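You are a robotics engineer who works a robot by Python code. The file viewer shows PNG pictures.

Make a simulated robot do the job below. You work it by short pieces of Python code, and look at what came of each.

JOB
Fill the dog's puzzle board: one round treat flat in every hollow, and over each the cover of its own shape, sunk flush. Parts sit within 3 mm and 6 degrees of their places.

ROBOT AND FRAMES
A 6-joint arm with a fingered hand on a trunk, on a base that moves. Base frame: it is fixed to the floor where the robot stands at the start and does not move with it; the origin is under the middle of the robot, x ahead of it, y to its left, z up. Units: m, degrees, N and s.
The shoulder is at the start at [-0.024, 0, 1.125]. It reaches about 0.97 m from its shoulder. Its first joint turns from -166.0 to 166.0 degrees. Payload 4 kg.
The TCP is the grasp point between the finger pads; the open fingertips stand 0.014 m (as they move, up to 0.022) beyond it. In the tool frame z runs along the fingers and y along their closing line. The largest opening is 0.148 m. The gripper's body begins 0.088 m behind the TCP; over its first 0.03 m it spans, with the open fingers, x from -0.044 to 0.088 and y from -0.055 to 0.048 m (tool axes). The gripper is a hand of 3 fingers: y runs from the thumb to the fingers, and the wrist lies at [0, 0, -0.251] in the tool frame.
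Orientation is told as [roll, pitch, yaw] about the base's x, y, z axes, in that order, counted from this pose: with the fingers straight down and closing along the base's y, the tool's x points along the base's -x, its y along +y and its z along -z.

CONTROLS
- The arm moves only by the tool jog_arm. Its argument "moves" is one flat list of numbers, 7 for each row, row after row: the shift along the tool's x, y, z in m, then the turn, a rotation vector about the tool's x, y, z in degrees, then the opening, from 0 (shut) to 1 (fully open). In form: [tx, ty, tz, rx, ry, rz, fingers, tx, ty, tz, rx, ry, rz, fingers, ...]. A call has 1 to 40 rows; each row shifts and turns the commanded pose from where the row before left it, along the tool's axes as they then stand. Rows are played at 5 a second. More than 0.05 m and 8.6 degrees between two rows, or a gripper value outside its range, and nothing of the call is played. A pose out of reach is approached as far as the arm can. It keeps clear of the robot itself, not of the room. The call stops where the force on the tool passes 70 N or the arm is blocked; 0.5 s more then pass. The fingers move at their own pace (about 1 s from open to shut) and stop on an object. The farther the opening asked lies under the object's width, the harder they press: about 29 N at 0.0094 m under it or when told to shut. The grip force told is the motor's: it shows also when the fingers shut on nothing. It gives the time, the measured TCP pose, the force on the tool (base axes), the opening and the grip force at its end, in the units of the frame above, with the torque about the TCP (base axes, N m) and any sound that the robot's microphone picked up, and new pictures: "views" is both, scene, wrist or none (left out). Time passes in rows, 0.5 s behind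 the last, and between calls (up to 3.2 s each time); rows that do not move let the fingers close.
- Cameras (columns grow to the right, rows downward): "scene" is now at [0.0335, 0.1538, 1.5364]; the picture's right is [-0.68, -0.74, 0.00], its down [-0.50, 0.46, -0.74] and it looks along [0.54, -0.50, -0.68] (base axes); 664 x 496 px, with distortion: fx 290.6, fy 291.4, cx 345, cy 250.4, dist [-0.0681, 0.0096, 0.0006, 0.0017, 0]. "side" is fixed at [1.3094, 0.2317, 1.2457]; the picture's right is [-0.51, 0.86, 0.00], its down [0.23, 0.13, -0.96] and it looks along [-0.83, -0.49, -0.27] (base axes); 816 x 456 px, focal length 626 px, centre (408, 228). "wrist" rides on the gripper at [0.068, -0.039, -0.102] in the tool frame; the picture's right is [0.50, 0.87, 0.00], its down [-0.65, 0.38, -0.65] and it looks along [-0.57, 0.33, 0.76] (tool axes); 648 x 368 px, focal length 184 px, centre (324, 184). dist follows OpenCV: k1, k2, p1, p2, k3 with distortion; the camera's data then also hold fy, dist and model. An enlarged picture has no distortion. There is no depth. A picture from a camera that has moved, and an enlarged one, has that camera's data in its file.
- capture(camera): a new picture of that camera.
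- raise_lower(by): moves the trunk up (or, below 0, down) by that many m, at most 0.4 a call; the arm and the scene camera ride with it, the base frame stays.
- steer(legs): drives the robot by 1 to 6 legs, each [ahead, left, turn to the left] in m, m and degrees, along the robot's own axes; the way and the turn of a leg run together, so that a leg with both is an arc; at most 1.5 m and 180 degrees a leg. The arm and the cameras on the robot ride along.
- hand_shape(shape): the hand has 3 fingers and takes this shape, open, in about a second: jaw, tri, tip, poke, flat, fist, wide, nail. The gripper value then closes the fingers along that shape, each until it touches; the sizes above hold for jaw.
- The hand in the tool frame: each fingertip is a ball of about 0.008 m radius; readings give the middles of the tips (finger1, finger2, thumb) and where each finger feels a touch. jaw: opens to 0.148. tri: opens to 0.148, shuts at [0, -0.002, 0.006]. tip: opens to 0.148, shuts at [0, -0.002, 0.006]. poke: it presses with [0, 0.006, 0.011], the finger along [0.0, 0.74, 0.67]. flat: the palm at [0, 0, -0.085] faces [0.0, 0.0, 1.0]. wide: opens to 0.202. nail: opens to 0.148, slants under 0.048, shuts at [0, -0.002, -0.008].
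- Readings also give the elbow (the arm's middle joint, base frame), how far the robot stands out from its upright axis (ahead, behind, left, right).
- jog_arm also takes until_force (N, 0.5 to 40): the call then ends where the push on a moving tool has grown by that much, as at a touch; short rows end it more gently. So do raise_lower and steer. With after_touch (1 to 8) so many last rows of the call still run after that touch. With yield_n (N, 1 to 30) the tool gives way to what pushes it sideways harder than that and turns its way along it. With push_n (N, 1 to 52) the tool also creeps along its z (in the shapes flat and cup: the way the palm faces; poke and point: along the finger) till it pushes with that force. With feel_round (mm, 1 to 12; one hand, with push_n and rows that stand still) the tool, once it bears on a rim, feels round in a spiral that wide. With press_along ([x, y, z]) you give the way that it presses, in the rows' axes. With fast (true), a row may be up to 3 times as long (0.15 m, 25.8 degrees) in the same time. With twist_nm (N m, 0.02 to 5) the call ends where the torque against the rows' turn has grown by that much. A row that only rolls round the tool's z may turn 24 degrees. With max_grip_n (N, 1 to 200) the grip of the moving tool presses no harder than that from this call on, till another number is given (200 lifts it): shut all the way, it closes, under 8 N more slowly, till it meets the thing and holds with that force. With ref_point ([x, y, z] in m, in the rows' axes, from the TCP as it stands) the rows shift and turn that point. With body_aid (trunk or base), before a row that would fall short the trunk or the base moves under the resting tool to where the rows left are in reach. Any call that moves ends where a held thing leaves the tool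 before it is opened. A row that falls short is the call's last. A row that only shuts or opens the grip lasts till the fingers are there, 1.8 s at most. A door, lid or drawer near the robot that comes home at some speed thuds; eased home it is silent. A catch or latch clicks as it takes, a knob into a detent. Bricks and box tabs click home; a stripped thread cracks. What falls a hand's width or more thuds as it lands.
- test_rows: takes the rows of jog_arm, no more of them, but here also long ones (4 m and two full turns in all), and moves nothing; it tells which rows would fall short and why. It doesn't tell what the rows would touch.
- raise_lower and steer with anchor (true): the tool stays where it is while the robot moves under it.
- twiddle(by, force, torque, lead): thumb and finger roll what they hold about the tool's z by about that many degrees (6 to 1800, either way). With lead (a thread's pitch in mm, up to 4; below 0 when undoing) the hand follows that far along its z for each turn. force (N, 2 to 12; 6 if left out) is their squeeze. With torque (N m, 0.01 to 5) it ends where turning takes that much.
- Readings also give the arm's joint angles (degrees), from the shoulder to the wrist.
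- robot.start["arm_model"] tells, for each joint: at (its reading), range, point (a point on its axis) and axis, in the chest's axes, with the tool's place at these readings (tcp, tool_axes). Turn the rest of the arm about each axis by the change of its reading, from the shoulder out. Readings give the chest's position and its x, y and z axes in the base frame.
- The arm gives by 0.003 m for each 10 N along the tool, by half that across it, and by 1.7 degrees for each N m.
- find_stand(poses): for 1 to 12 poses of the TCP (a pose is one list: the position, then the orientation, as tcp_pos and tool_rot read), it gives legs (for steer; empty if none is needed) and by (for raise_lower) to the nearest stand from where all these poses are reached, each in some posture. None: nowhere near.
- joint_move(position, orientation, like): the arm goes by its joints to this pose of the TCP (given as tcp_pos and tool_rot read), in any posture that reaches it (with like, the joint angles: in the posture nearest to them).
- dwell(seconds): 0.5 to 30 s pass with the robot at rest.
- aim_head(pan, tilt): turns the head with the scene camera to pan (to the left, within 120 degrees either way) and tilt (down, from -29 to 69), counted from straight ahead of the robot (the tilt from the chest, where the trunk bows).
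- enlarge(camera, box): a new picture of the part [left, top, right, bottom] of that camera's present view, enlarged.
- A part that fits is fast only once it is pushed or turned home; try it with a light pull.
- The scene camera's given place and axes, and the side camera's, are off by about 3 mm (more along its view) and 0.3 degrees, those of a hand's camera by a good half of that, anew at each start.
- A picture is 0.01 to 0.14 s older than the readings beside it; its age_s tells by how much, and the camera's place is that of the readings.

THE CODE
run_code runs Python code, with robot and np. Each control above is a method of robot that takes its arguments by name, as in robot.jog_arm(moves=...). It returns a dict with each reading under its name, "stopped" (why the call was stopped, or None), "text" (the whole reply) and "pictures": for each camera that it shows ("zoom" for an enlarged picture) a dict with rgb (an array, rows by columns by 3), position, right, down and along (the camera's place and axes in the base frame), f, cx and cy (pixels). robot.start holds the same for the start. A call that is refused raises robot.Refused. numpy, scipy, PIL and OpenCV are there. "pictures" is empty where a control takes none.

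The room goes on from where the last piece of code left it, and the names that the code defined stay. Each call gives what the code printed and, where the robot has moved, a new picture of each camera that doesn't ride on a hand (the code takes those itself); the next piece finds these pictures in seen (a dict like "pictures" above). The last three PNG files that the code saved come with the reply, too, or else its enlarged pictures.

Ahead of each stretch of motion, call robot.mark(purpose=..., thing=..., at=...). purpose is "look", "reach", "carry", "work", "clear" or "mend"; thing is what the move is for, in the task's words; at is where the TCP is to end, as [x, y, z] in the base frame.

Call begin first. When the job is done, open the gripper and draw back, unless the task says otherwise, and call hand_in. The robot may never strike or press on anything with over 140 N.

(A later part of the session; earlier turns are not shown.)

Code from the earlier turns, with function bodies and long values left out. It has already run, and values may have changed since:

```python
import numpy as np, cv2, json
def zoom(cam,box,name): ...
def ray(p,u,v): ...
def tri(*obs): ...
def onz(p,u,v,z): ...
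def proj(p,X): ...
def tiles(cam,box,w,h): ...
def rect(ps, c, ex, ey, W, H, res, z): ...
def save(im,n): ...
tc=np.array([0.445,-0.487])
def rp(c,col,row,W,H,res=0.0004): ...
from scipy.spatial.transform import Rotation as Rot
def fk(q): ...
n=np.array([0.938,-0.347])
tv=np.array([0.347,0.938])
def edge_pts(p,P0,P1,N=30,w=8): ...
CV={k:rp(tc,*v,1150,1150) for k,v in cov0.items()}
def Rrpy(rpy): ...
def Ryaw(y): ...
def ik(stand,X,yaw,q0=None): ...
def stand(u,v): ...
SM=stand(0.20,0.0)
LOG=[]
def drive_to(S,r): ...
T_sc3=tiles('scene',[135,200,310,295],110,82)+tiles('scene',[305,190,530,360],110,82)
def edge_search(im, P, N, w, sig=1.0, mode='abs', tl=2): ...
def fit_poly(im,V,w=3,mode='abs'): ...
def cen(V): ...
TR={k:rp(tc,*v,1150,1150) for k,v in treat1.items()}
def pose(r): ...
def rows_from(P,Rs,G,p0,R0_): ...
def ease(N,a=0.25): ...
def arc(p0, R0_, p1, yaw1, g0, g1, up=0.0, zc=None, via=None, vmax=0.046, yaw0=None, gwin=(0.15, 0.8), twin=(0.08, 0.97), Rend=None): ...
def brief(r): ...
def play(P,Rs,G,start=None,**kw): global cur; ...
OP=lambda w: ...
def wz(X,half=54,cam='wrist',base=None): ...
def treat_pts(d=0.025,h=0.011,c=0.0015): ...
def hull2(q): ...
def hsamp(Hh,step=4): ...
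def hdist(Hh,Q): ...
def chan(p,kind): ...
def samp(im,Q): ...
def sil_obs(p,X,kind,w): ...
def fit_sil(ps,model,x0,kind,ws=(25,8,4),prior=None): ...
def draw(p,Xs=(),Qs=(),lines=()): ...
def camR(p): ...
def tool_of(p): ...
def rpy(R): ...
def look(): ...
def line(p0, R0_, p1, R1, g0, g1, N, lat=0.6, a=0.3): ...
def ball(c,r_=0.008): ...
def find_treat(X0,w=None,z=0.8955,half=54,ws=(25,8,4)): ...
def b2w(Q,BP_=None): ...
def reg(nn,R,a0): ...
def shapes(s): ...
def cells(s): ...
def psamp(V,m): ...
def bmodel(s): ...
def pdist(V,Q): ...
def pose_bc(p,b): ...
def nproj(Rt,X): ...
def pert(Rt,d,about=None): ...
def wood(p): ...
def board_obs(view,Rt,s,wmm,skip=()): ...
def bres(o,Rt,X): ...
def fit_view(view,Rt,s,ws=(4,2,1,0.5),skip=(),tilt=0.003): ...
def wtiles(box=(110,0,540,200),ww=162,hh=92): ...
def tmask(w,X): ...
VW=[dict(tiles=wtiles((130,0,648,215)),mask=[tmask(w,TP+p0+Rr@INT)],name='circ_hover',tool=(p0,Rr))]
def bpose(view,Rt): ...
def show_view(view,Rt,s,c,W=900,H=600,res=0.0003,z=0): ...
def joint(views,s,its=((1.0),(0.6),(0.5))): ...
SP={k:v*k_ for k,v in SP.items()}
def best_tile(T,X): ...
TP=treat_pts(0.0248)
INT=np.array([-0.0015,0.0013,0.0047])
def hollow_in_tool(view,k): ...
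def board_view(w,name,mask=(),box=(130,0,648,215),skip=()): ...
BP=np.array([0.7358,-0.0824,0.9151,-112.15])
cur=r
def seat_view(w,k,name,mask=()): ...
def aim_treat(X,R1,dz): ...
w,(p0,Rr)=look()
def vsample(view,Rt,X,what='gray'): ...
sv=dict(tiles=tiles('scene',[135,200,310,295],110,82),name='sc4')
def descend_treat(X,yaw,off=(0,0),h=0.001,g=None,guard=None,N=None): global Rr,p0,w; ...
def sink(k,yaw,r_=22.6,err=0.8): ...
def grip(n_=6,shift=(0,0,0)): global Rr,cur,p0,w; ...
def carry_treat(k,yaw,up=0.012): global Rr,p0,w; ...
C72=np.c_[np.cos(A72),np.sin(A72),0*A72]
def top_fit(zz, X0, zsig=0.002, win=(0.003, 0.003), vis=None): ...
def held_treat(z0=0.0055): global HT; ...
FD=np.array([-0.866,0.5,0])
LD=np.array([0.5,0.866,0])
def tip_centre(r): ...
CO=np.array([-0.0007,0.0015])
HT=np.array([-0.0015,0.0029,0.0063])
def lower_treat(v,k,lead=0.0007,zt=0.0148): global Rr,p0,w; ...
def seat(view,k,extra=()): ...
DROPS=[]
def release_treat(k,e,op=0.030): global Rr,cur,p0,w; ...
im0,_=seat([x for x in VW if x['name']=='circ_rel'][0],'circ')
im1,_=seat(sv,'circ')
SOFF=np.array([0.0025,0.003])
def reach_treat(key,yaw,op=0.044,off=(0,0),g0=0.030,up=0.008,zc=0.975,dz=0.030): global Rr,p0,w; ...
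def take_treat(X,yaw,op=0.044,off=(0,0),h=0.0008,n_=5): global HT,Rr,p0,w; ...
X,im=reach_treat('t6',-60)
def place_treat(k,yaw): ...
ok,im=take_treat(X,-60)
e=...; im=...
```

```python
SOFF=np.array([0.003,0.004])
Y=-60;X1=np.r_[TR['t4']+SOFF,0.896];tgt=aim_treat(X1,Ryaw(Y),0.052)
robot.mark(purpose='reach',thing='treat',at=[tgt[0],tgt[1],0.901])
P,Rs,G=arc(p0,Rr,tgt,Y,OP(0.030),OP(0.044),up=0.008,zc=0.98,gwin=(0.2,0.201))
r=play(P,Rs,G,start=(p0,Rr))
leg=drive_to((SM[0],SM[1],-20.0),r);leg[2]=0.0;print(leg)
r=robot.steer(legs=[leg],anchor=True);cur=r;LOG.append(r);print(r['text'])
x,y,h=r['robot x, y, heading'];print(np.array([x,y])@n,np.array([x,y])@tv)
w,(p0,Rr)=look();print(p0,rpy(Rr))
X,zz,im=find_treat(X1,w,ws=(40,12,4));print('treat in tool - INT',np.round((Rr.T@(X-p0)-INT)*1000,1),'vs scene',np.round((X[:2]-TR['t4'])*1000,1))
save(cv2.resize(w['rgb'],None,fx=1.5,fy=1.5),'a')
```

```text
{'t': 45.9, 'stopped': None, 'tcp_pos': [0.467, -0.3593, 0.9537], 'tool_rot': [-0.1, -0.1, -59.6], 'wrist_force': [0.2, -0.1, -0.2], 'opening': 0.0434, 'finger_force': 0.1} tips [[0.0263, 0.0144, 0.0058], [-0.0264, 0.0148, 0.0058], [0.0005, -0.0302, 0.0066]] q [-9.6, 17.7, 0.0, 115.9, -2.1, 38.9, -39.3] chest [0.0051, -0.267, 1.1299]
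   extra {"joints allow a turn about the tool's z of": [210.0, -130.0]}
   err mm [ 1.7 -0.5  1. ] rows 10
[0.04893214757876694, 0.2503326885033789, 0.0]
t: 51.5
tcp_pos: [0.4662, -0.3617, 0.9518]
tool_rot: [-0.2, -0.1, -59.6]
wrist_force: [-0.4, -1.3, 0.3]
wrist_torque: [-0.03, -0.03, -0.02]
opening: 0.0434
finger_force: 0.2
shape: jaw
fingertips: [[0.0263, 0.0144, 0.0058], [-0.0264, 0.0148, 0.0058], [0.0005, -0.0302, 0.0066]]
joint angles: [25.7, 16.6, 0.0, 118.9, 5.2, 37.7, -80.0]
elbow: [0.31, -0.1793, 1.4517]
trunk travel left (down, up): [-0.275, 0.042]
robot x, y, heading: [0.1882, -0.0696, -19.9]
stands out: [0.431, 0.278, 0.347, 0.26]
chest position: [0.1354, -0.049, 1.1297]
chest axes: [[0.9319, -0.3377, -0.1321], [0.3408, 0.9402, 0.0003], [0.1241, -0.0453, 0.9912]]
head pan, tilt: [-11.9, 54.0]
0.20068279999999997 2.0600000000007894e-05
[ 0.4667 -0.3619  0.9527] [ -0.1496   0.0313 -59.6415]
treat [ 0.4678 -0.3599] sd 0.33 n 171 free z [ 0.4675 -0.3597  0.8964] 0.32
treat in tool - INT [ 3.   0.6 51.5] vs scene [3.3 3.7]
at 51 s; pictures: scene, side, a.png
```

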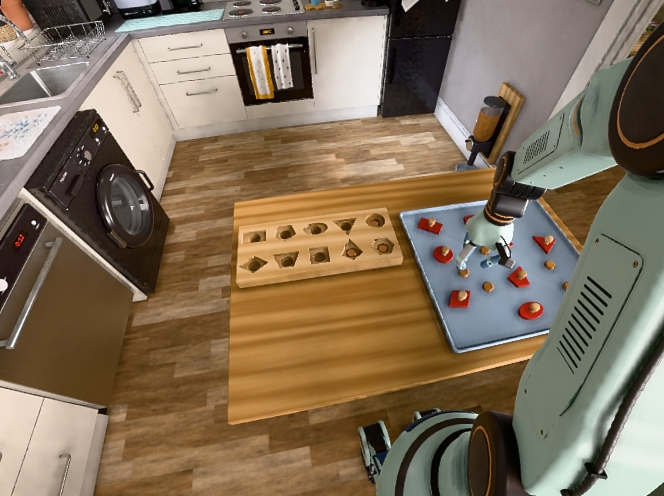

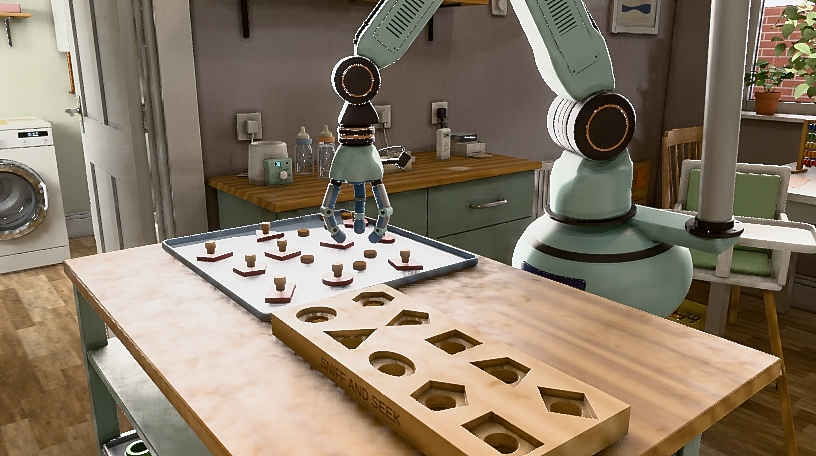

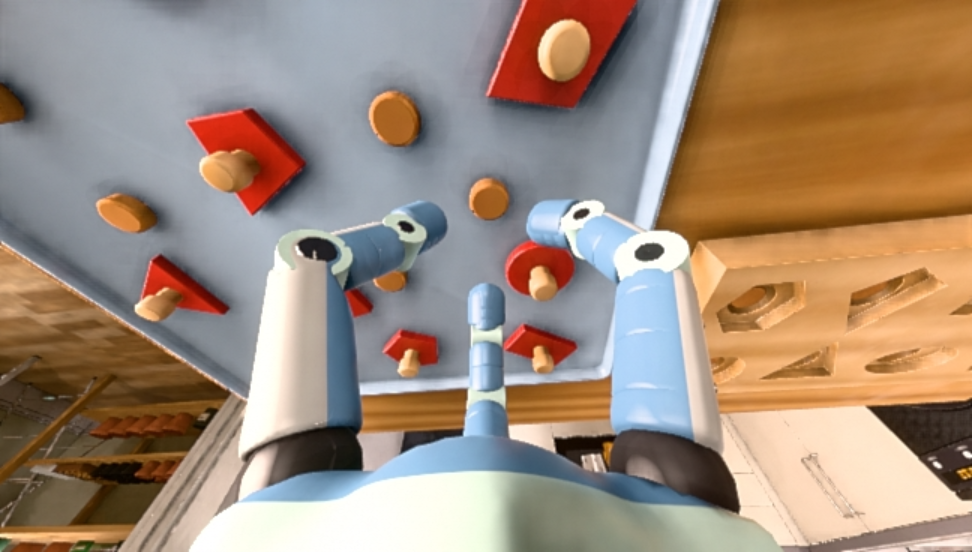

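```python
def inset(V,c):
    t=np.roll(V,-1,0)-V;t=t/np.linalg.norm(t,axis=1)[:,None];nn=np.stack([t[:,1],-t[:,0]],1);d=(V*nn).sum(1)-c
    return np.array([np.linalg.solve(np.array([nn[i-1],nn[i]]),[d[i-1],d[i]]) for i in range(len(V))])
SH=shapes(SP);CLR=2.0;CTH=9.0
SYM=dict(rect=180,pent=72,elli=180,tria=120,circ=15,rhom=180,trap=360,squa=90,kite=360,hexa=60)
def cover_pts(k,c=None,th=None):
    V=inset(SH[k],CLR if c is None else c)/1000;th=(CTH if th is None else th)/1000
    return np.vstack([np.c_[V,np.zeros(len(V))],np.c_[V,np.full(len(V),-th)]])
def Rz(a): return Rot.from_euler('z',a,degrees=True).as_matrix()
CP={}
ims=[]
for k in SYM:
    X0=np.r_[CV[k],0.897];p=best_tile(T_sc3,X0);X0=onz(p,*proj(p,X0),0.892);g=chan(p,'red')>110;best=None
    for a in np.arange(0,SYM[k],3):
        m=np.zeros(g.shape,np.uint8);cv2.fillPoly(m,[hull2(proj(p,cover_pts(k)@Rz(a).T+X0)).astype(np.int32)],1);sc=(g&(m>0)).sum()
        if best is None or sc>best[0]: best=(sc,a)
    x,Qs,s=fit_sil(p,lambda x:cover_pts(k)@Rz(x[2]*1e3).T+[x[0],x[1],0.892],[*X0[:2],best[1]*1e-3],'red',ws=(10,5))
    x,Qs,s=fit_sil(p,lambda x:cover_pts(k,x[3]*1e3,x[4]*1e3)@Rz(x[2]*1e3).T+[x[0],x[1],0.892],[*x,CLR*1e-3,CTH*1e-3],'red',ws=(4,3))
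    CP[k]=np.array([x[0],x[1],x[2]*1e3]);print(k,CP[k],'clr,th',np.round(x[3:]*1e3,2),np.round(np.std(s.fun),2),len(s.fun),np.round((x[:2]-CV[k])*1e3,1))
    q=proj(p,X0).astype(int);im=draw(p,[cover_pts(k,x[3]*1e3,x[4]*1e3)@Rz(x[2]*1e3).T+[x[0],x[1],0.892]]);im=np.pad(im,((130,130),(130,130),(0,0)));ims.append(im[q[1]+20:q[1]+240,q[0]+20:q[0]+240])
save(np.vstack([np.hstack(ims[:5]),np.hstack(ims[5:])]),'a')
```

```text
rect [ 0.6289 -0.3965 33.1634] clr,th [1.35 7.61] 0.16 118 [ 4.5 -4.1]
pent [ 0.5717 -0.5141 39.6772] clr,th [1.35 8.01] 0.44 98 [ 4.3 -4.1]
elli [ 0.3001 -0.4254 76.1666] clr,th [1.42 8.74] 0.56 139 [ 2.5 -3.7]
tria [  0.4094  -0.6333 105.5761] clr,th [1.79 8.13] 0.28 100 [ 4.  -4.7]
circ [ 0.5345 -0.3586 -3.0538] clr,th [1.31 7.62] 0.4 107 [ 3.8 -3.3]
rhom [ 0.4166 -0.3018 89.6863] clr,th [ 2.21 12.36] 0.4 112 [ 4.  -3.2]
trap [  0.5556  -0.6281 106.851 ] clr,th [1.14 7.96] 0.24 97 [ 4.4 -4.9]
squa [ 0.4787 -0.5262 82.7515] clr,th [1.5  8.25] 0.19 130 [ 3.7 -4.9]
kite [  0.3754  -0.4738 214.777 ] clr,th [1.59 8.39] 0.32 136 [ 3.1 -3.7]
hexa [ 0.2372 -0.5336 42.3718] clr,th [1.48 8.3 ] 0.52 139 [ 2.3 -3.6]
at 51 s; pictures: a.png
```

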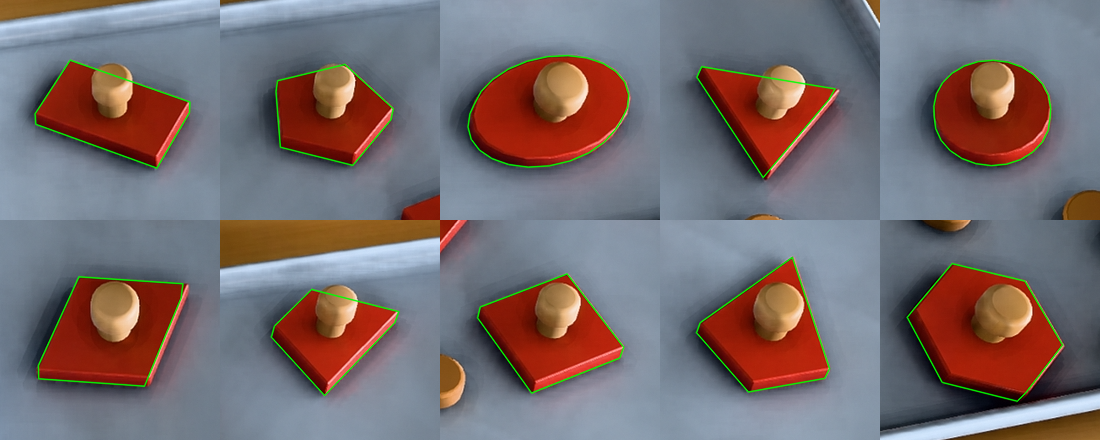

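```python
CLR=1.4;CTH=8.6
sc3pos=T_sc3[0]['position']
CW={}
for k,v in CP.items():
    X_=np.r_[v[:2],0.892];X_=X_+(sc3pos-X_)*(0.003/(sc3pos[2]-0.892));CW[k]=np.r_[X_[:2]+SOFF,v[2]]
CW['rhom'][2]=CP['rhom'][2]
# tray outer rim (camera frame), from the rectified picture
tray=np.array([rp(tc,*q,1150,1150)+SOFF for q in [(2,89),(17,1135),(1137,1107),(1113,61)]])
if np.cross(tray[1]-tray[0],tray[2]-tray[1])<0: tray=tray[::-1]
left=set(['t3','t4','t5','t7','t8','t9','t10']);cleft=set(CW)
def finger_spheres(c,yaw,r_,h):
    out=[]
    for a in (30,150,270):
        d=np.array([np.cos(np.radians(a+yaw)),np.sin(np.radians(a+yaw))])
        for (r0,z0),(r1,z1) in (((2.5,9),(19.5,20)),((19.5,20),(36,55))):
            for t in np.linspace(0,1,10): out.append([*(np.array(c)*1000+d*(r_+r0+(r1-r0)*t)),h+z0+(z1-z0)*t])
    return np.array(out)
def prism_d(S,dxy,H): return np.hypot(np.maximum(dxy,0),np.maximum(S[:,2]-H,0))
def clear_tray(c,yaw,r_,h,me):
    S=finger_spheres(c,yaw,r_,h);D={}
    D['wall']=(prism_d(S,-pdist(tray*1000,S[:,:2])-4.3,11)-9.3).min()
    for t in left-{me}: D[t]=(prism_d(S,np.linalg.norm(S[:,:2]-(TR[t]+SOFF)*1000,axis=1)-12.5,11)-10).min()
    for k in cleft-{me}:
        V=inset(SH[k],CLR)@Rz(CW[k][2])[:2,:2].T+CW[k][:2]*1000
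        D[k]=min((prism_d(S,pdist(V,S[:,:2]),9)-10).min(),(prism_d(S,np.linalg.norm(S[:,:2]-CW[k][:2]*1000,axis=1)-9.5,32)-10).min())
    k=min(D,key=D.get);return round(D[k],1),k
for t in sorted(left):
    print(t,[(y,*clear_tray(TR[t]+SOFF,y,29.7,0.8,t)) for y in range(-140,-20,10)])
```

```text
t10 [(-140, np.float64(-9.3), 'wall'), (-130, np.float64(-9.3), 'wall'), (-120, np.float64(-9.3), 'wall'), (-110, np.float64(-9.3), 'wall'), (-100, np.float64(-9.3), 'wall'), (-90, np.float64(-9.3), 'wall'), (-80, np.float64(-9.5), 't9'), (-70, np.float64(-10.0), 't9'), (-60, np.float64(-9.3), 'wall'), (-50, np.float64(-8.9), 'wall'), (-40, np.float64(-9.3), 'wall'), (-30, np.float64(-9.3), 'wall')]
t3 [(-140, np.float64(-5.6), 'squa'), (-130, np.float64(-9.5), 'squa'), (-120, np.float64(-9.5), 'squa'), (-110, np.float64(-5.1), 'squa'), (-100, np.float64(-3.7), 'squa'), (-90, np.float64(-1.5), 'squa'), (-80, np.float64(1.8), 'squa'), (-70, np.float64(6.4), 'squa'), (-60, np.float64(4.6), 'squa'), (-50, np.float64(0.2), 'squa'), (-40, np.float64(-2.7), 'squa'), (-30, np.float64(-4.5), 'squa')]
t4 [(-140, np.float64(-4.4), 'circ'), (-130, np.float64(-1.5), 'circ'), (-120, np.float64(2.3), 'circ'), (-110, np.float64(4.3), 'rhom'), (-100, np.float64(6.3), 'rhom'), (-90, np.float64(6.2), 't5'), (-80, np.float64(2.0), 't5'), (-70, np.float64(1.0), 't5'), (-60, np.float64(2.9), 't5'), (-50, np.float64(2.3), 'circ'), (-40, np.float64(-1.5), 'circ'), (-30, np.float64(-4.4), 'circ')]
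t5 [(-140, np.float64(2.0), 't4'), (-130, np.float64(1.0), 't4'), (-120, np.float64(2.9), 't4'), (-110, np.float64(8.0), 't4'), (-100, np.float64(9.1), 'rhom'), (-90, np.float64(3.4), 'rhom'), (-80, np.float64(-1.3), 'rhom'), (-70, np.float64(1.7), 'rhom'), (-60, np.float64(6.0), 'rhom'), (-50, np.float64(11.8), 'rhom'), (-40, np.float64(12.9), 't4'), (-30, np.float64(6.2), 't4')]
t7 [(-140, np.float64(20.3), 't8'), (-130, np.float64(12.7), 't8'), (-120, np.float64(6.4), 't8'), (-110, np.float64(2.7), 't8'), (-100, np.float64(2.3), 't8'), (-90, np.float64(0.2), 'tria'), (-80, np.float64(-5.0), 'tria'), (-70, np.float64(-4.8), 'tria'), (-60, np.float64(0.4), 'tria'), (-50, np.float64(6.3), 'tria'), (-40, np.float64(12.0), 'tria'), (-30, np.float64(17.6), 'tria')]
t8 [(-140, np.float64(-6.5), 'hexa'), (-130, np.float64(-9.2), 'hexa'), (-120, np.float64(-10.0), 'hexa'), (-110, np.float64(-7.9), 'hexa'), (-100, np.float64(-5.3), 'hexa'), (-90, np.float64(-2.4), 'hexa'), (-80, np.float64(1.8), 'hexa'), (-70, np.float64(7.3), 'hexa'), (-60, np.float64(6.4), 't7'), (-50, np.float64(2.7), 't7'), (-40, np.float64(2.3), 't7'), (-30, np.float64(-1.6), 'hexa')]
t9 [(-140, np.float64(-9.5), 't10'), (-130, np.float64(-10.0), 't10'), (-120, np.float64(-9.3), 'wall'), (-110, np.float64(-9.3), 'wall'), (-100, np.float64(-9.3), 'wall'), (-90, np.float64(-9.3), 'wall'), (-80, np.float64(-8.2), 'wall'), (-70, np.float64(-9.3), 'wall'), (-60, np.float64(-9.3), 'wall'), (-50, np.float64(-9.3), 'wall'), (-40, np.float64(-9.3), 'wall'), (-30, np.float64(-9.3), 'wall')]
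at 51 s; pictures: none, as the robot has not moved
```

```python
def place_treat(k,yaw):
    v=carry_treat(k,yaw);v,e=lower_treat(v,k,lead=0.0,zt=0.0152)
    im=draw(wz(p0+Rr@HT,half=54,base=w),[TP+p0+Rr@HT]);return e,im
def take_treat(X,yaw,op=0.044,off=(0,0),h=0.0008,n_=5,N=5):
    global w,p0,Rr,HT
    R1=Ryaw(yaw);tgt=np.array(X)-R1@(np.array([INT[0],INT[1]+0.0005,0.0043+h]))+[off[0],off[1],0]
    P,Rs,G=line(p0,Rr,tgt,R1,OP(op),OP(op),N,lat=0.45,a=0.35)
    P=np.vstack([P,P[-1]]);Rs=Rs+[Rs[-1]];G=np.r_[G,0]
    r=play(P,Rs,G,start=(p0,Rr),max_grip_n=n_);w,(p0,Rr)=look()
    return after_grip(r,X,h)
def after_grip(r,X,h):
    global HT
    ok=all(t is not None for t in r.get('touch',[None])) and 0.018<r['opening']<0.0235
    X2,zz,im=find_treat(p0+Rr@(INT+[0,0.0005,0.0005]),w,z=X[2],ws=(15,6,3));Xt=Rr.T@(X2-p0)
    tc_=tip_centre(r)+CO;lat=Xt@LD;tz=np.mean([t[2] for t in r['touch']]) if ok else 0
    zt=0.0043+h+0.0003;alongv=(Xt@FD-(Xt[2]-zt)*0.66);along=0.5*(alongv+np.r_[tc_,0]@FD)
    HT=along*FD+lat*LD+[0,0,zt];print('ok',ok,'seen',np.round(Xt*1000,1),'tips',np.round(tc_*1000,1),'HT',np.round(HT*1000,1),'touch z',round(tz*1000,1))
    return ok,im
def finish_treat(key,k,yaw):
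    e,im=place_treat(k,yaw)
    if np.hypot(*e[:2])<0.0012:
        im2=release_treat(k,e);left.discard(key);save(np.hstack([cv2.resize(im,(810,460)),im2]),'b');return True,e
    save(im,'b');print('NOT released');return False,e
ok,im=take_treat(X,-57,N=6);save(im,'a')
if ok: done,e=finish_treat('t4','tria',-55)
```

```text
{'t': 54.4, 'stopped': None, 'tcp_pos': [0.4653, -0.3576, 0.9023], 'tool_rot': [-0.1, -0.1, -57.1], 'wrist_force': [-0.1, 0.1, 0.1], 'opening': 0.0206, 'finger_force': 5.1} tips [[0.0136, 0.0078, 0.0062], [-0.0171, 0.0095, 0.0059], [-0.0003, -0.0185, 0.0063]] q [25.1, 22.6, 0.0, 120.6, 6.2, 30.0, -83.1] chest [0.1358, -0.0488, 1.1297]
   extra {'touch': [[0.0092, 0.0054, 0.0063], [-0.0118, 0.0062, 0.0068], [-0.0014, -0.0127, 0.007]], "joints allow a turn about the tool's z of": [250.0, -90.0]}
   err mm [0.2 1.8 0.8] rows 7
treat [ 0.4668 -0.3589] sd 0.93 n 121 free z [ 0.4676 -0.3591  0.8951] 0.75
ok True seen [-2.4  1.8  5.6] tips [-3.   0.9] HT [-2.4  1.8  5.4] touch z 6.7
{'t': 57.1, 'stopped': None, 'tcp_pos': [0.7418, -0.1744, 0.9486], 'tool_rot': [-0.1, -0.1, -54.6], 'wrist_force': [0.8, -0.6, 0.5], 'opening': 0.0212, 'finger_force': 5.0} tips [[0.0136, 0.0078, 0.0062], [-0.0171, 0.0095, 0.0059], [-0.0003, -0.0185, 0.0063]] q [-9.0, 35.9, 0.0, 82.5, -1.6, 53.9, -45.3] chest [0.1357, -0.0487, 1.1297]
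   extra {'touch': [[0.0094, 0.0058, 0.0058], [-0.0124, 0.0074, 0.0068], [-0.0013, -0.0116, 0.007]], "joints allow a turn about the tool's z of": [210.0, -120.0]}
   err mm [-1.3  1.9  1.1] rows 11
tria_hover n 578 med 0.44 (array([ 0.7384, -0.0822,  0.9144]), array([   0.066 ,    0.2602, -112.1284]))
hollow - treat bottom [-3.3  1.7 17. ]
{'t': 58.1, 'stopped': None, 'tcp_pos': [0.7445, -0.1759, 0.9302], 'tool_rot': [0.0, -0.1, -54.6], 'wrist_force': [-0.7, 0.7, 1.0], 'opening': 0.0213, 'finger_force': 5.0} tips [[0.0136, 0.0078, 0.0062], [-0.0171, 0.0095, 0.0059], [-0.0003, -0.0185, 0.0063]] q [-8.9, 37.9, 0.0, 82.0, -1.5, 52.4, -45.5] chest [0.1358, -0.0488, 1.1297]
   extra {'touch': [[0.0089, 0.0057, 0.006], [-0.0122, 0.0071, 0.0068], [-0.0008, -0.0121, 0.0069]], "joints allow a turn about the tool's z of": [210.0, -120.0]}
   err mm [-1.2  0.1  0.9] rows 4
tria_low n 479 med 0.49 (array([ 0.7379, -0.0826,  0.915 ]), array([   0.243 ,    0.225 , -112.2095]))
left over mm [ 0.3 -0.3  0.5]
{'t': 59.1, 'stopped': None, 'tcp_pos': [0.7445, -0.176, 0.9306], 'tool_rot': [0.0, -0.1, -54.6], 'wrist_force': [-0.2, -0.1, -0.1], 'opening': 0.0298, 'finger_force': 0.0} tips [[0.02, 0.0109, 0.006], [-0.02, 0.0109, 0.0048], [-0.0002, -0.0219, 0.0064]] q [-8.9, 37.9, 0.0, 82.0, -1.5, 52.4, -45.5] chest [0.1358, -0.0488, 1.1297]
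   extra {'mean force': [-0.24, -0.16, 0.1], "joints allow a turn about the tool's z of": [210.0, -120.0]}
tria_rel n 493 med 0.5 (array([ 0.7379, -0.0826,  0.915 ]), array([   0.2115,    0.2119, -112.2173]))
seat tria [-1.2 -0.2] | 1.2 score 9.1
in tool: along finger2 -0.3 lateral 1.2
at 59 s; pictures: scene, side, a.png, b.png
```

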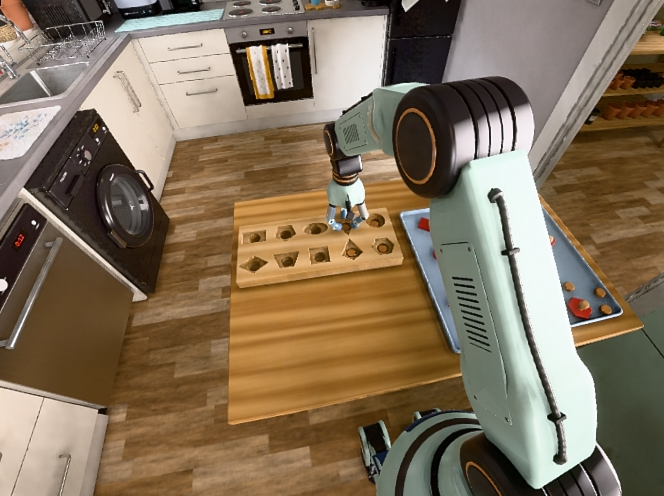

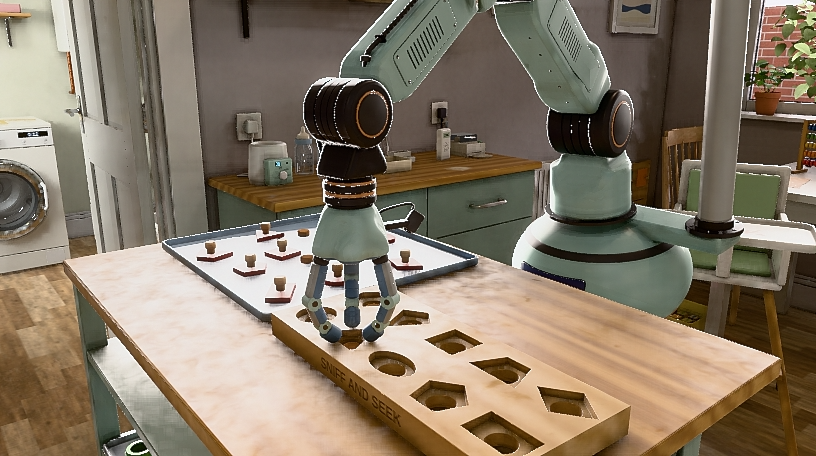

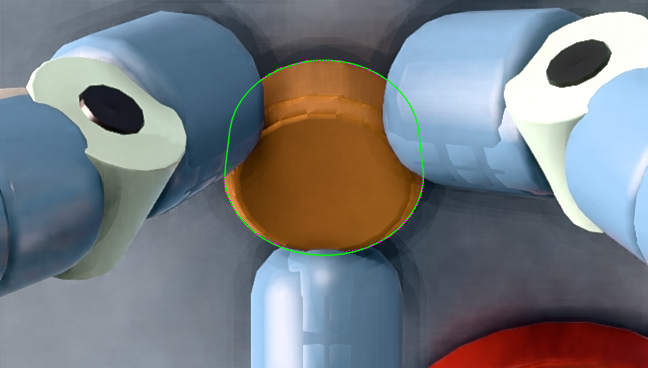

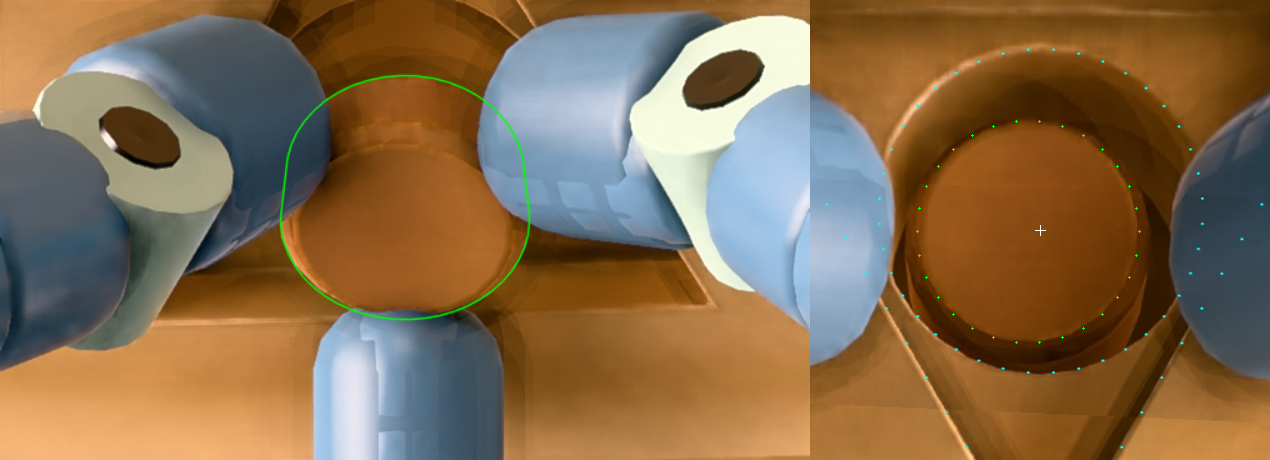

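```python
LEAD=-0.0007*LD
def lower_treat(v,k,lead=0.0,zt=0.0152):
    global w,p0,Rr
    ht=hollow_in_tool(v,k);d=ht-np.array([HT[0],HT[1],zt])+LEAD
    P,Rs,G=line(p0,Rr,p0+Rr@d,Rr,0,0,4,lat=0.6)
    r=play(P,Rs,G,start=(p0,Rr));w,(p0,Rr)=look()
    v=board_view(w,k+'_low',[tmask(w,TP+p0+Rr@HT)]);e=hollow_in_tool(v,k)-np.array([HT[0],HT[1],zt])+LEAD;print('left over mm',np.round(e*1000,1));return v,e
def do_treat(key,yaw,k,yaw2=None):
    X,im=reach_treat(key,yaw)
    if np.linalg.norm(X[:2]-TR[key]-SOFF)>0.006 or abs(X[2]-0.896)>0.003: save(im,'a');print('odd measurement');return False,None
    ok,im=take_treat(X,yaw);save(im,'a')
    if not ok: return False,None
    return finish_treat(key,k,yaw if yaw2 is None else yaw2)
BP=np.array([0.7373,-0.0824,0.9151,-112.15])
done,e=do_treat('t5',-52,'squa',-58)
```

```text
{'t': 62.0, 'stopped': None, 'tcp_pos': [0.4034, -0.3818, 0.9286], 'tool_rot': [0.2, -0.1, -51.7], 'wrist_force': [0.2, 0.5, -0.1], 'opening': 0.0437, 'finger_force': 0.0} tips [[0.0254, 0.0153, 0.0064], [-0.0263, 0.0145, 0.0057], [-0.0002, -0.0291, 0.0059]] q [34.5, 17.4, 0.0, 124.4, 8.5, 32.3, -99.7] chest [0.1358, -0.0487, 1.1297]
   extra {"joints allow a turn about the tool's z of": [270.0, -70.0]}
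   err mm [ 1.3 -1.6 -1.9] rows 12
treat [ 0.4038 -0.3799] sd 0.33 n 152 free z [ 0.4036 -0.3799  0.8958] 0.32
treat in tool - INT [ 3.2  0.3 28.6] vs scene [2.6 4.7]
{'t': 64.6, 'stopped': None, 'tcp_pos': [0.401, -0.3788, 0.9018], 'tool_rot': [0.2, 0.0, -51.8], 'wrist_force': [0.4, 0.6, 1.3], 'opening': 0.0213, 'finger_force': 5.0} tips [[0.0149, 0.0095, 0.0058], [-0.0173, 0.0102, 0.0051], [0.0001, -0.0167, 0.0063]] q [34.1, 20.7, 0.0, 125.5, 9.5, 27.8, -100.5] chest [0.1358, -0.0488, 1.1297]
   extra {'touch': [[0.0104, 0.0062, 0.0063], [-0.0121, 0.0077, 0.0077], [-0.001, -0.0113, 0.0071]], "joints allow a turn about the tool's z of": [270.0, -70.0]}
   err mm [-0.2  1.   0.9] rows 6
treat [ 0.405  -0.3803] sd 0.61 n 123 free z [ 0.405  -0.3803  0.8959] 0.63
ok True seen [-2.4  2.6  5.9] tips [-2.1  2.9] HT [-2.2  2.5  5.4] touch z 7.0
{'t': 67.6, 'stopped': None, 'tcp_pos': [0.6922, -0.0621, 0.946], 'tool_rot': [0.0, -0.3, -57.9], 'wrist_force': [-0.6, 0.2, 0.0], 'opening': 0.0212, 'finger_force': 5.4} tips [[0.0149, 0.0095, 0.0058], [-0.017, 0.0098, 0.0052], [-0.0003, -0.017, 0.0044]] q [-20.4, 28.6, 0.0, 97.7, -4.0, 46.5, -29.1] chest [0.1357, -0.0488, 1.1297]
   extra {'touch': [[0.0087, 0.0053, 0.0068], [-0.0126, 0.0079, 0.0079], [-0.0013, -0.0105, 0.0074]], "joints allow a turn about the tool's z of": [200.0, -140.0]}
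   err mm [-0.1  2.7 -1.5] rows 13
squa_hover n 491 med 0.41 (array([ 0.7375, -0.0824,  0.914 ]), array([   0.0553,    0.2956, -112.1822]))
hollow - treat bottom [-2.5 -0.4 14.8]
{'t': 68.7, 'stopped': None, 'tcp_pos': [0.6942, -0.0649, 0.9306], 'tool_rot': [0.1, -0.2, -57.9], 'wrist_force': [-0.3, -0.4, 0.6], 'opening': 0.0212, 'finger_force': 4.7} tips [[0.0149, 0.0095, 0.0058], [-0.017, 0.0098, 0.0052], [-0.0003, -0.017, 0.0044]] q [-19.8, 30.2, 0.0, 98.0, -4.0, 44.6, -29.6] chest [0.1358, -0.0488, 1.1297]
   extra {'touch': [[0.0083, 0.0056, 0.0066], [-0.0128, 0.0081, 0.0075], [-0.001, -0.0109, 0.0064]], "joints allow a turn about the tool's z of": [200.0, -140.0]}
   err mm [2.1 0.5 1.5] rows 4
squa_low n 383 med 0.45 (array([ 0.7371, -0.0823,  0.9146]), array([  -0.0696,    0.3605, -112.0938]))
left over mm [ 0.9  0.4 -0.2]
{'t': 69.7, 'stopped': None, 'tcp_pos': [0.6943, -0.0648, 0.931], 'tool_rot': [0.1, -0.3, -57.9], 'wrist_force': [1.0, -0.2, -0.3], 'opening': 0.0305, 'finger_force': 0.0} tips [[0.0194, 0.0111, 0.0064], [-0.0201, 0.0131, 0.0051], [-0.0003, -0.0217, 0.0057]] q [-19.8, 30.2, 0.0, 98.0, -4.0, 44.6, -29.6] chest [0.1358, -0.0488, 1.1297]
   extra {'mean force': [0.03, 0.02, -0.13], "joints allow a turn about the tool's z of": [200.0, -140.0]}
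squa_rel n 388 med 0.45 (array([ 0.7372, -0.0823,  0.9147]), array([  -0.0563,    0.357 , -112.099 ]))
seat squa [ 1.1 -0.4] | 1.2 score 9.0
in tool: along finger2 -0.3 lateral -1.1
at 70 s; pictures: scene, side, a.png, b.png
```

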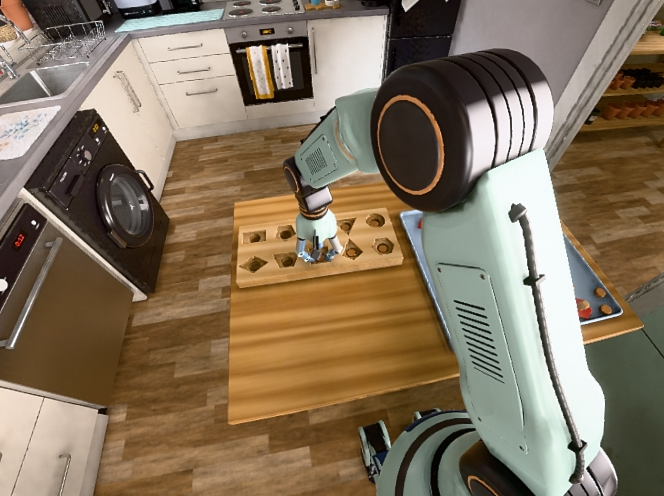

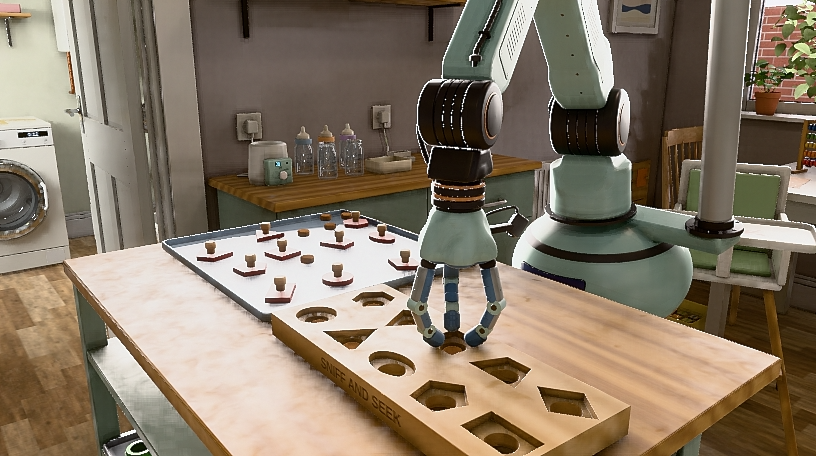

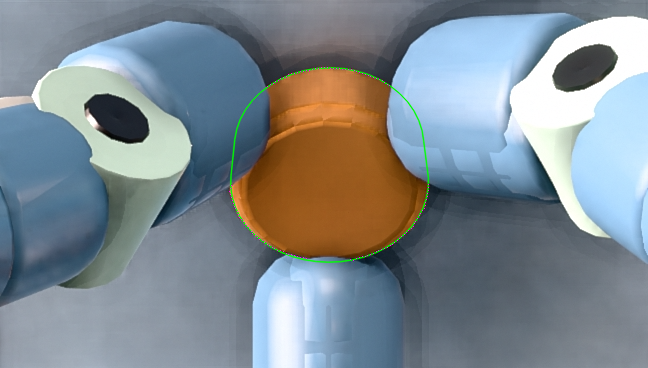

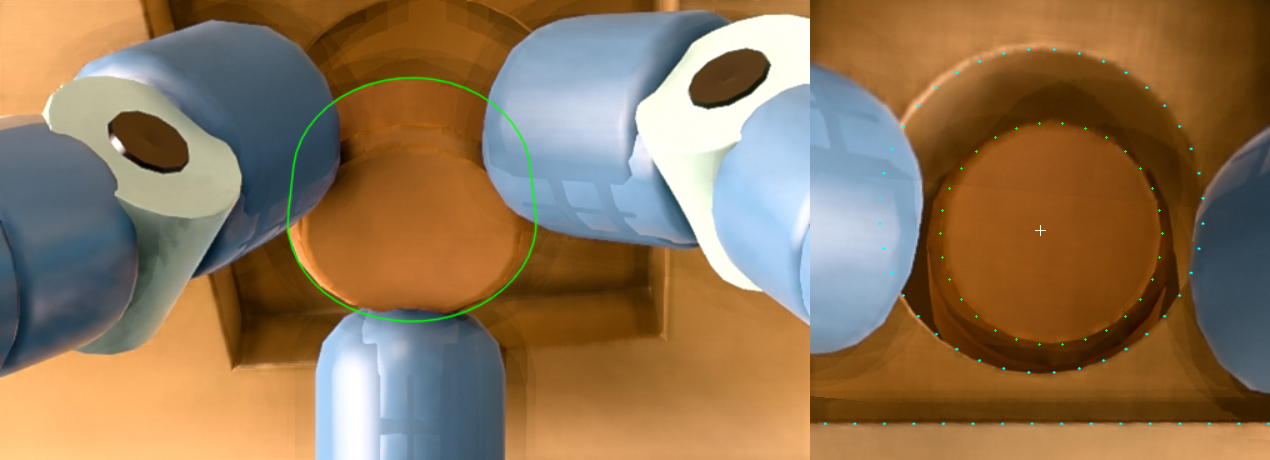

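```python
LEAD=-0.0005*LD
done,e=do_treat('t3',-67,'elli',-60)
```

```text
{'t': 72.7, 'stopped': None, 'tcp_pos': [0.4841, -0.4576, 0.932], 'tool_rot': [0.2, -0.2, -67.0], 'wrist_force': [0.4, 0.0, 0.3], 'opening': 0.0448, 'finger_force': 0.1} tips [[0.0266, 0.0151, 0.0058], [-0.0253, 0.0155, 0.0052], [0.0, -0.0294, 0.0058]] q [32.1, 28.5, 0.0, 102.1, 6.3, 42.8, -79.5] chest [0.1358, -0.0487, 1.1297]
   extra {"joints allow a turn about the tool's z of": [250.0, -90.0]}
   err mm [0.2 0.2 1.5] rows 13
treat [ 0.4868 -0.4599] sd 0.35 n 175 free z [ 0.4864 -0.4597  0.8962] 0.33
treat in tool - INT [ 0.5 -0.3 31.5] vs scene [3.8 3. ]
{'t': 75.5, 'stopped': None, 'tcp_pos': [0.4831, -0.4574, 0.9011], 'tool_rot': [-0.3, -0.3, -67.0], 'wrist_force': [0.7, 0.8, 0.5], 'opening': 0.0226, 'finger_force': 4.4} tips [[0.0135, 0.0083, 0.0052], [-0.0165, 0.0095, 0.0056], [0.0004, -0.0177, 0.0046]] q [31.6, 31.6, 0.0, 102.8, 5.8, 39.1, -78.9] chest [0.1358, -0.0488, 1.1297]
   extra {'touch': [[0.0091, 0.0058, 0.0068], [-0.0116, 0.0072, 0.0071], [-0.0011, -0.0116, 0.007]], "joints allow a turn about the tool's z of": [250.0, -90.0]}
   err mm [-1.1  1.6 -0.2] rows 6
treat [ 0.4848 -0.4599] sd 0.67 n 126 free z [ 0.4849 -0.4599  0.8961] 0.69
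ok True seen [-2.6  1.6  5.9] tips [-2.6  1.2] HT [-2.4  1.4  5.4] touch z 7.0
{'t': 79.2, 'stopped': 'stopped in row 14: the held thing left the tool; the commanded pose is now the measured one', 'tcp_pos': [0.7771, -0.0959, 0.9461], 'tool_rot': [0.2, -0.3, -60.0], 'wrist_force': [0.8, 0.2, 1.2], 'opening': 0.0104, 'finger_force': 0.1} tips [[0.0093, 0.006, 0.0065], [-0.0128, 0.0064, 0.0058], [-0.0001, -0.013, 0.0059]] q [-17.0, 39.8, 0.0, 75.7, -2.7, 57.0, -31.7] chest [0.1357, -0.0487, 1.1297]
   extra {"joints allow a turn about the tool's z of": [200.0, -140.0], 'stopped in row 14': 'the held thing left the tool; the commanded pose is now the measured one'}
   err mm [ 0.5  2.1 -1.4] rows 14
elli_hover n 513 med 0.53 (array([ 0.7376, -0.0825,  0.9152]), array([  -0.0374,    0.3098, -112.1581]))
hollow - treat bottom [-1.4  0.2 15.2]
{'t': 80.7, 'stopped': None, 'tcp_pos': [0.7771, -0.0978, 0.9288], 'tool_rot': [0.1, -0.3, -60.0], 'wrist_force': [0.1, 0.4, 0.8], 'opening': 0.0, 'finger_force': 4.9} tips [[0.0044, 0.0038, 0.0075], [-0.0074, 0.0041, 0.0058], [-0.0002, -0.0069, 0.006]] q [-16.8, 41.3, 0.0, 75.9, -2.8, 55.3, -31.8] chest [0.1358, -0.0488, 1.1297]
   extra {"joints allow a turn about the tool's z of": [200.0, -140.0]}
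   err mm [ 0.5  0.7 -1.5] rows 4
elli_low n 438 med 0.51 (array([ 0.7371, -0.0825,  0.9148]), array([  -0.0111,    0.2733, -112.2355]))
left over mm [-0.2 -0.4 -0.3]
{'t': 81.7, 'stopped': None, 'tcp_pos': [0.7771, -0.0977, 0.9291], 'tool_rot': [0.1, -0.3, -60.0], 'wrist_force': [0.5, -0.2, -0.2], 'opening': 0.0305, 'finger_force': 0.0} tips [[0.02, 0.0116, 0.0059], [-0.0198, 0.0125, 0.0058], [0.0002, -0.0228, 0.0064]] q [-16.8, 41.2, 0.0, 75.9, -2.8, 55.3, -31.8] chest [0.1358, -0.0488, 1.1297]
   extra {'mean force': [0.17, 0.04, 0.27], "joints allow a turn about the tool's z of": [200.0, -140.0]}
elli_rel n 399 med 0.49 (array([ 0.7371, -0.0825,  0.9147]), array([   0.0602,    0.28  , -112.215 ]))
seat elli [ 1.1 -1.3] | 1.7 score 9.4
in tool: along finger2 -1.1 lateral -1.3
at 82 s; pictures: scene, side, a.png, b.png
```

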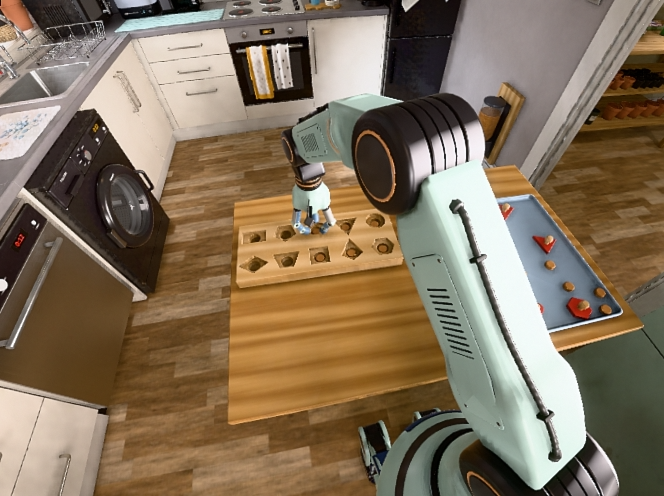

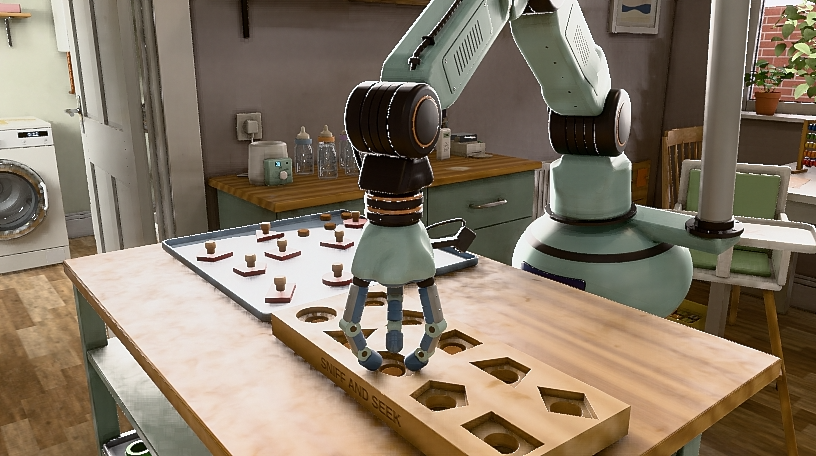

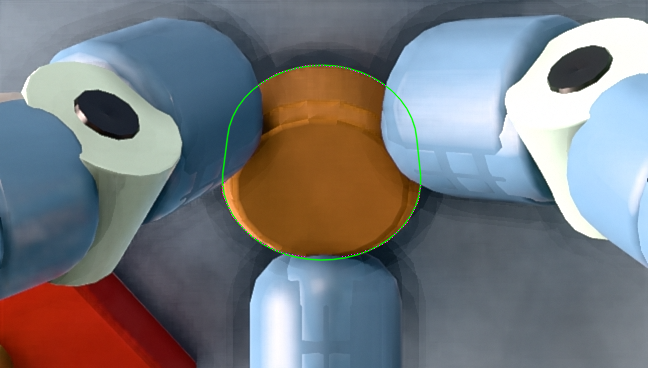

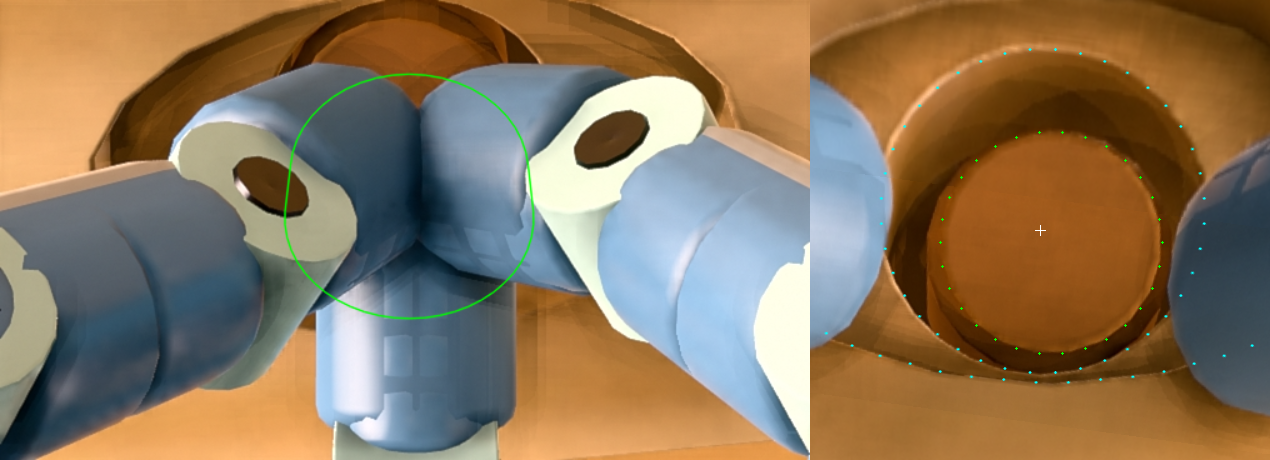

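```python
def after_grip(r,X,h):
    global HT
    ok=all(t is not None for t in r.get('touch',[None])) and 0.018<r['opening']<0.0238
    X2,zz,im=find_treat(p0+Rr@(INT+[0,0.0005,0.0]),w,z=X[2],ws=(15,6,3));Xt=Rr.T@(X2-p0)
    tc_=tip_centre(r)+CO;lat=Xt@LD;tz=np.mean([t[2] for t in r['touch']]) if ok else 0
    zt=0.0045;alongv=(Xt@FD-(Xt[2]-zt)*0.66);along=0.5*(alongv+np.r_[tc_,0]@FD)
    HT=along*FD+lat*LD+[0,0,zt];print('ok',ok,'seen',np.round(Xt*1000,1),'tips',np.round(tc_*1000,1),'HT',np.round(HT*1000,1),'touch z',round(tz*1000,1))
    return ok and Xt[2]<0.0056,im
def holding(r): return r['stopped'] is None and r['opening']>0.0175
def finish_treat(key,k,yaw):
    v=carry_treat(k,yaw)
    if not holding(cur): print('LOST');save(w['rgb'],'b');return False,None
    v,e=lower_treat(v,k);im=draw(wz(p0+Rr@HT,half=54,base=w),[TP+p0+Rr@HT])
    if holding(cur) and np.hypot(*e[:2])<0.0012:
        im2=release_treat(k,e);left.discard(key);save(np.hstack([cv2.resize(im,(810,460)),im2]),'b');return True,e
    save(im,'b');print('NOT released');return False,e
print([(y,*clear_tray(TR['t7']+SOFF,y,29.7,0,'t7')) for y in (-55,-50,-45)])
X,im=reach_treat('t7',-47)
ok,im=take_treat(X,-47,h=-0.0008);save(im,'a')
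```

```text
[(-55, np.float64(3.1), 'tria'), (-50, np.float64(6.2), 'tria'), (-45, np.float64(9.2), 'tria')]
{'t': 85.7, 'stopped': None, 'tcp_pos': [0.3589, -0.5762, 0.9329], 'tool_rot': [-0.2, 0.1, -46.9], 'wrist_force': [-0.6, -0.1, 0.3], 'opening': 0.044, 'finger_force': 0.1} tips [[0.0258, 0.015, 0.0059], [-0.0258, 0.015, 0.0055], [-0.0006, -0.0297, 0.0067]] q [50.2, 35.1, 0.0, 92.4, 7.6, 47.9, -118.1] chest [0.1358, -0.0486, 1.1297]
   extra {"joints allow a turn about the tool's z of": [290.0, -50.0]}
   err mm [ 2.6 -2.3  2.4] rows 18
treat [ 0.3574 -0.5733] sd 0.35 n 153 free z [ 0.3575 -0.5733  0.8953] 0.35
treat in tool - INT [ 4.3 -0.4 31.3] vs scene [2.3 4.8]
{'t': 88.1, 'stopped': None, 'tcp_pos': [0.3552, -0.5729, 0.9002], 'tool_rot': [0.0, -0.4, -46.9], 'wrist_force': [0.7, 0.4, 3.2], 'opening': 0.0189, 'finger_force': 4.5} tips [[0.0169, 0.0101, 0.0065], [-0.0169, 0.0098, 0.0062], [-0.0003, -0.0164, 0.0064]] q [50.3, 37.5, 0.0, 94.3, 8.7, 43.3, -119.4] chest [0.1358, -0.0486, 1.1297]
   extra {'touch': [[0.0134, 0.0087, 0.0104], [-0.0145, 0.0088, 0.0122], [-0.001, -0.0104, 0.0073]], "joints allow a turn about the tool's z of": [290.0, -50.0]}
   err mm [0.  0.6 1.4] rows 6
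treat [ 0.3584 -0.5716] sd 0.72 n 156 free z [ 0.357  -0.5709  0.8971] 0.48
ok True seen [-0.4  3.2  4.3] tips [-0.6  3.7] HT [-0.7  3.4  4.5] touch z 10.0
at 88 s; pictures: scene, side, a.png
```

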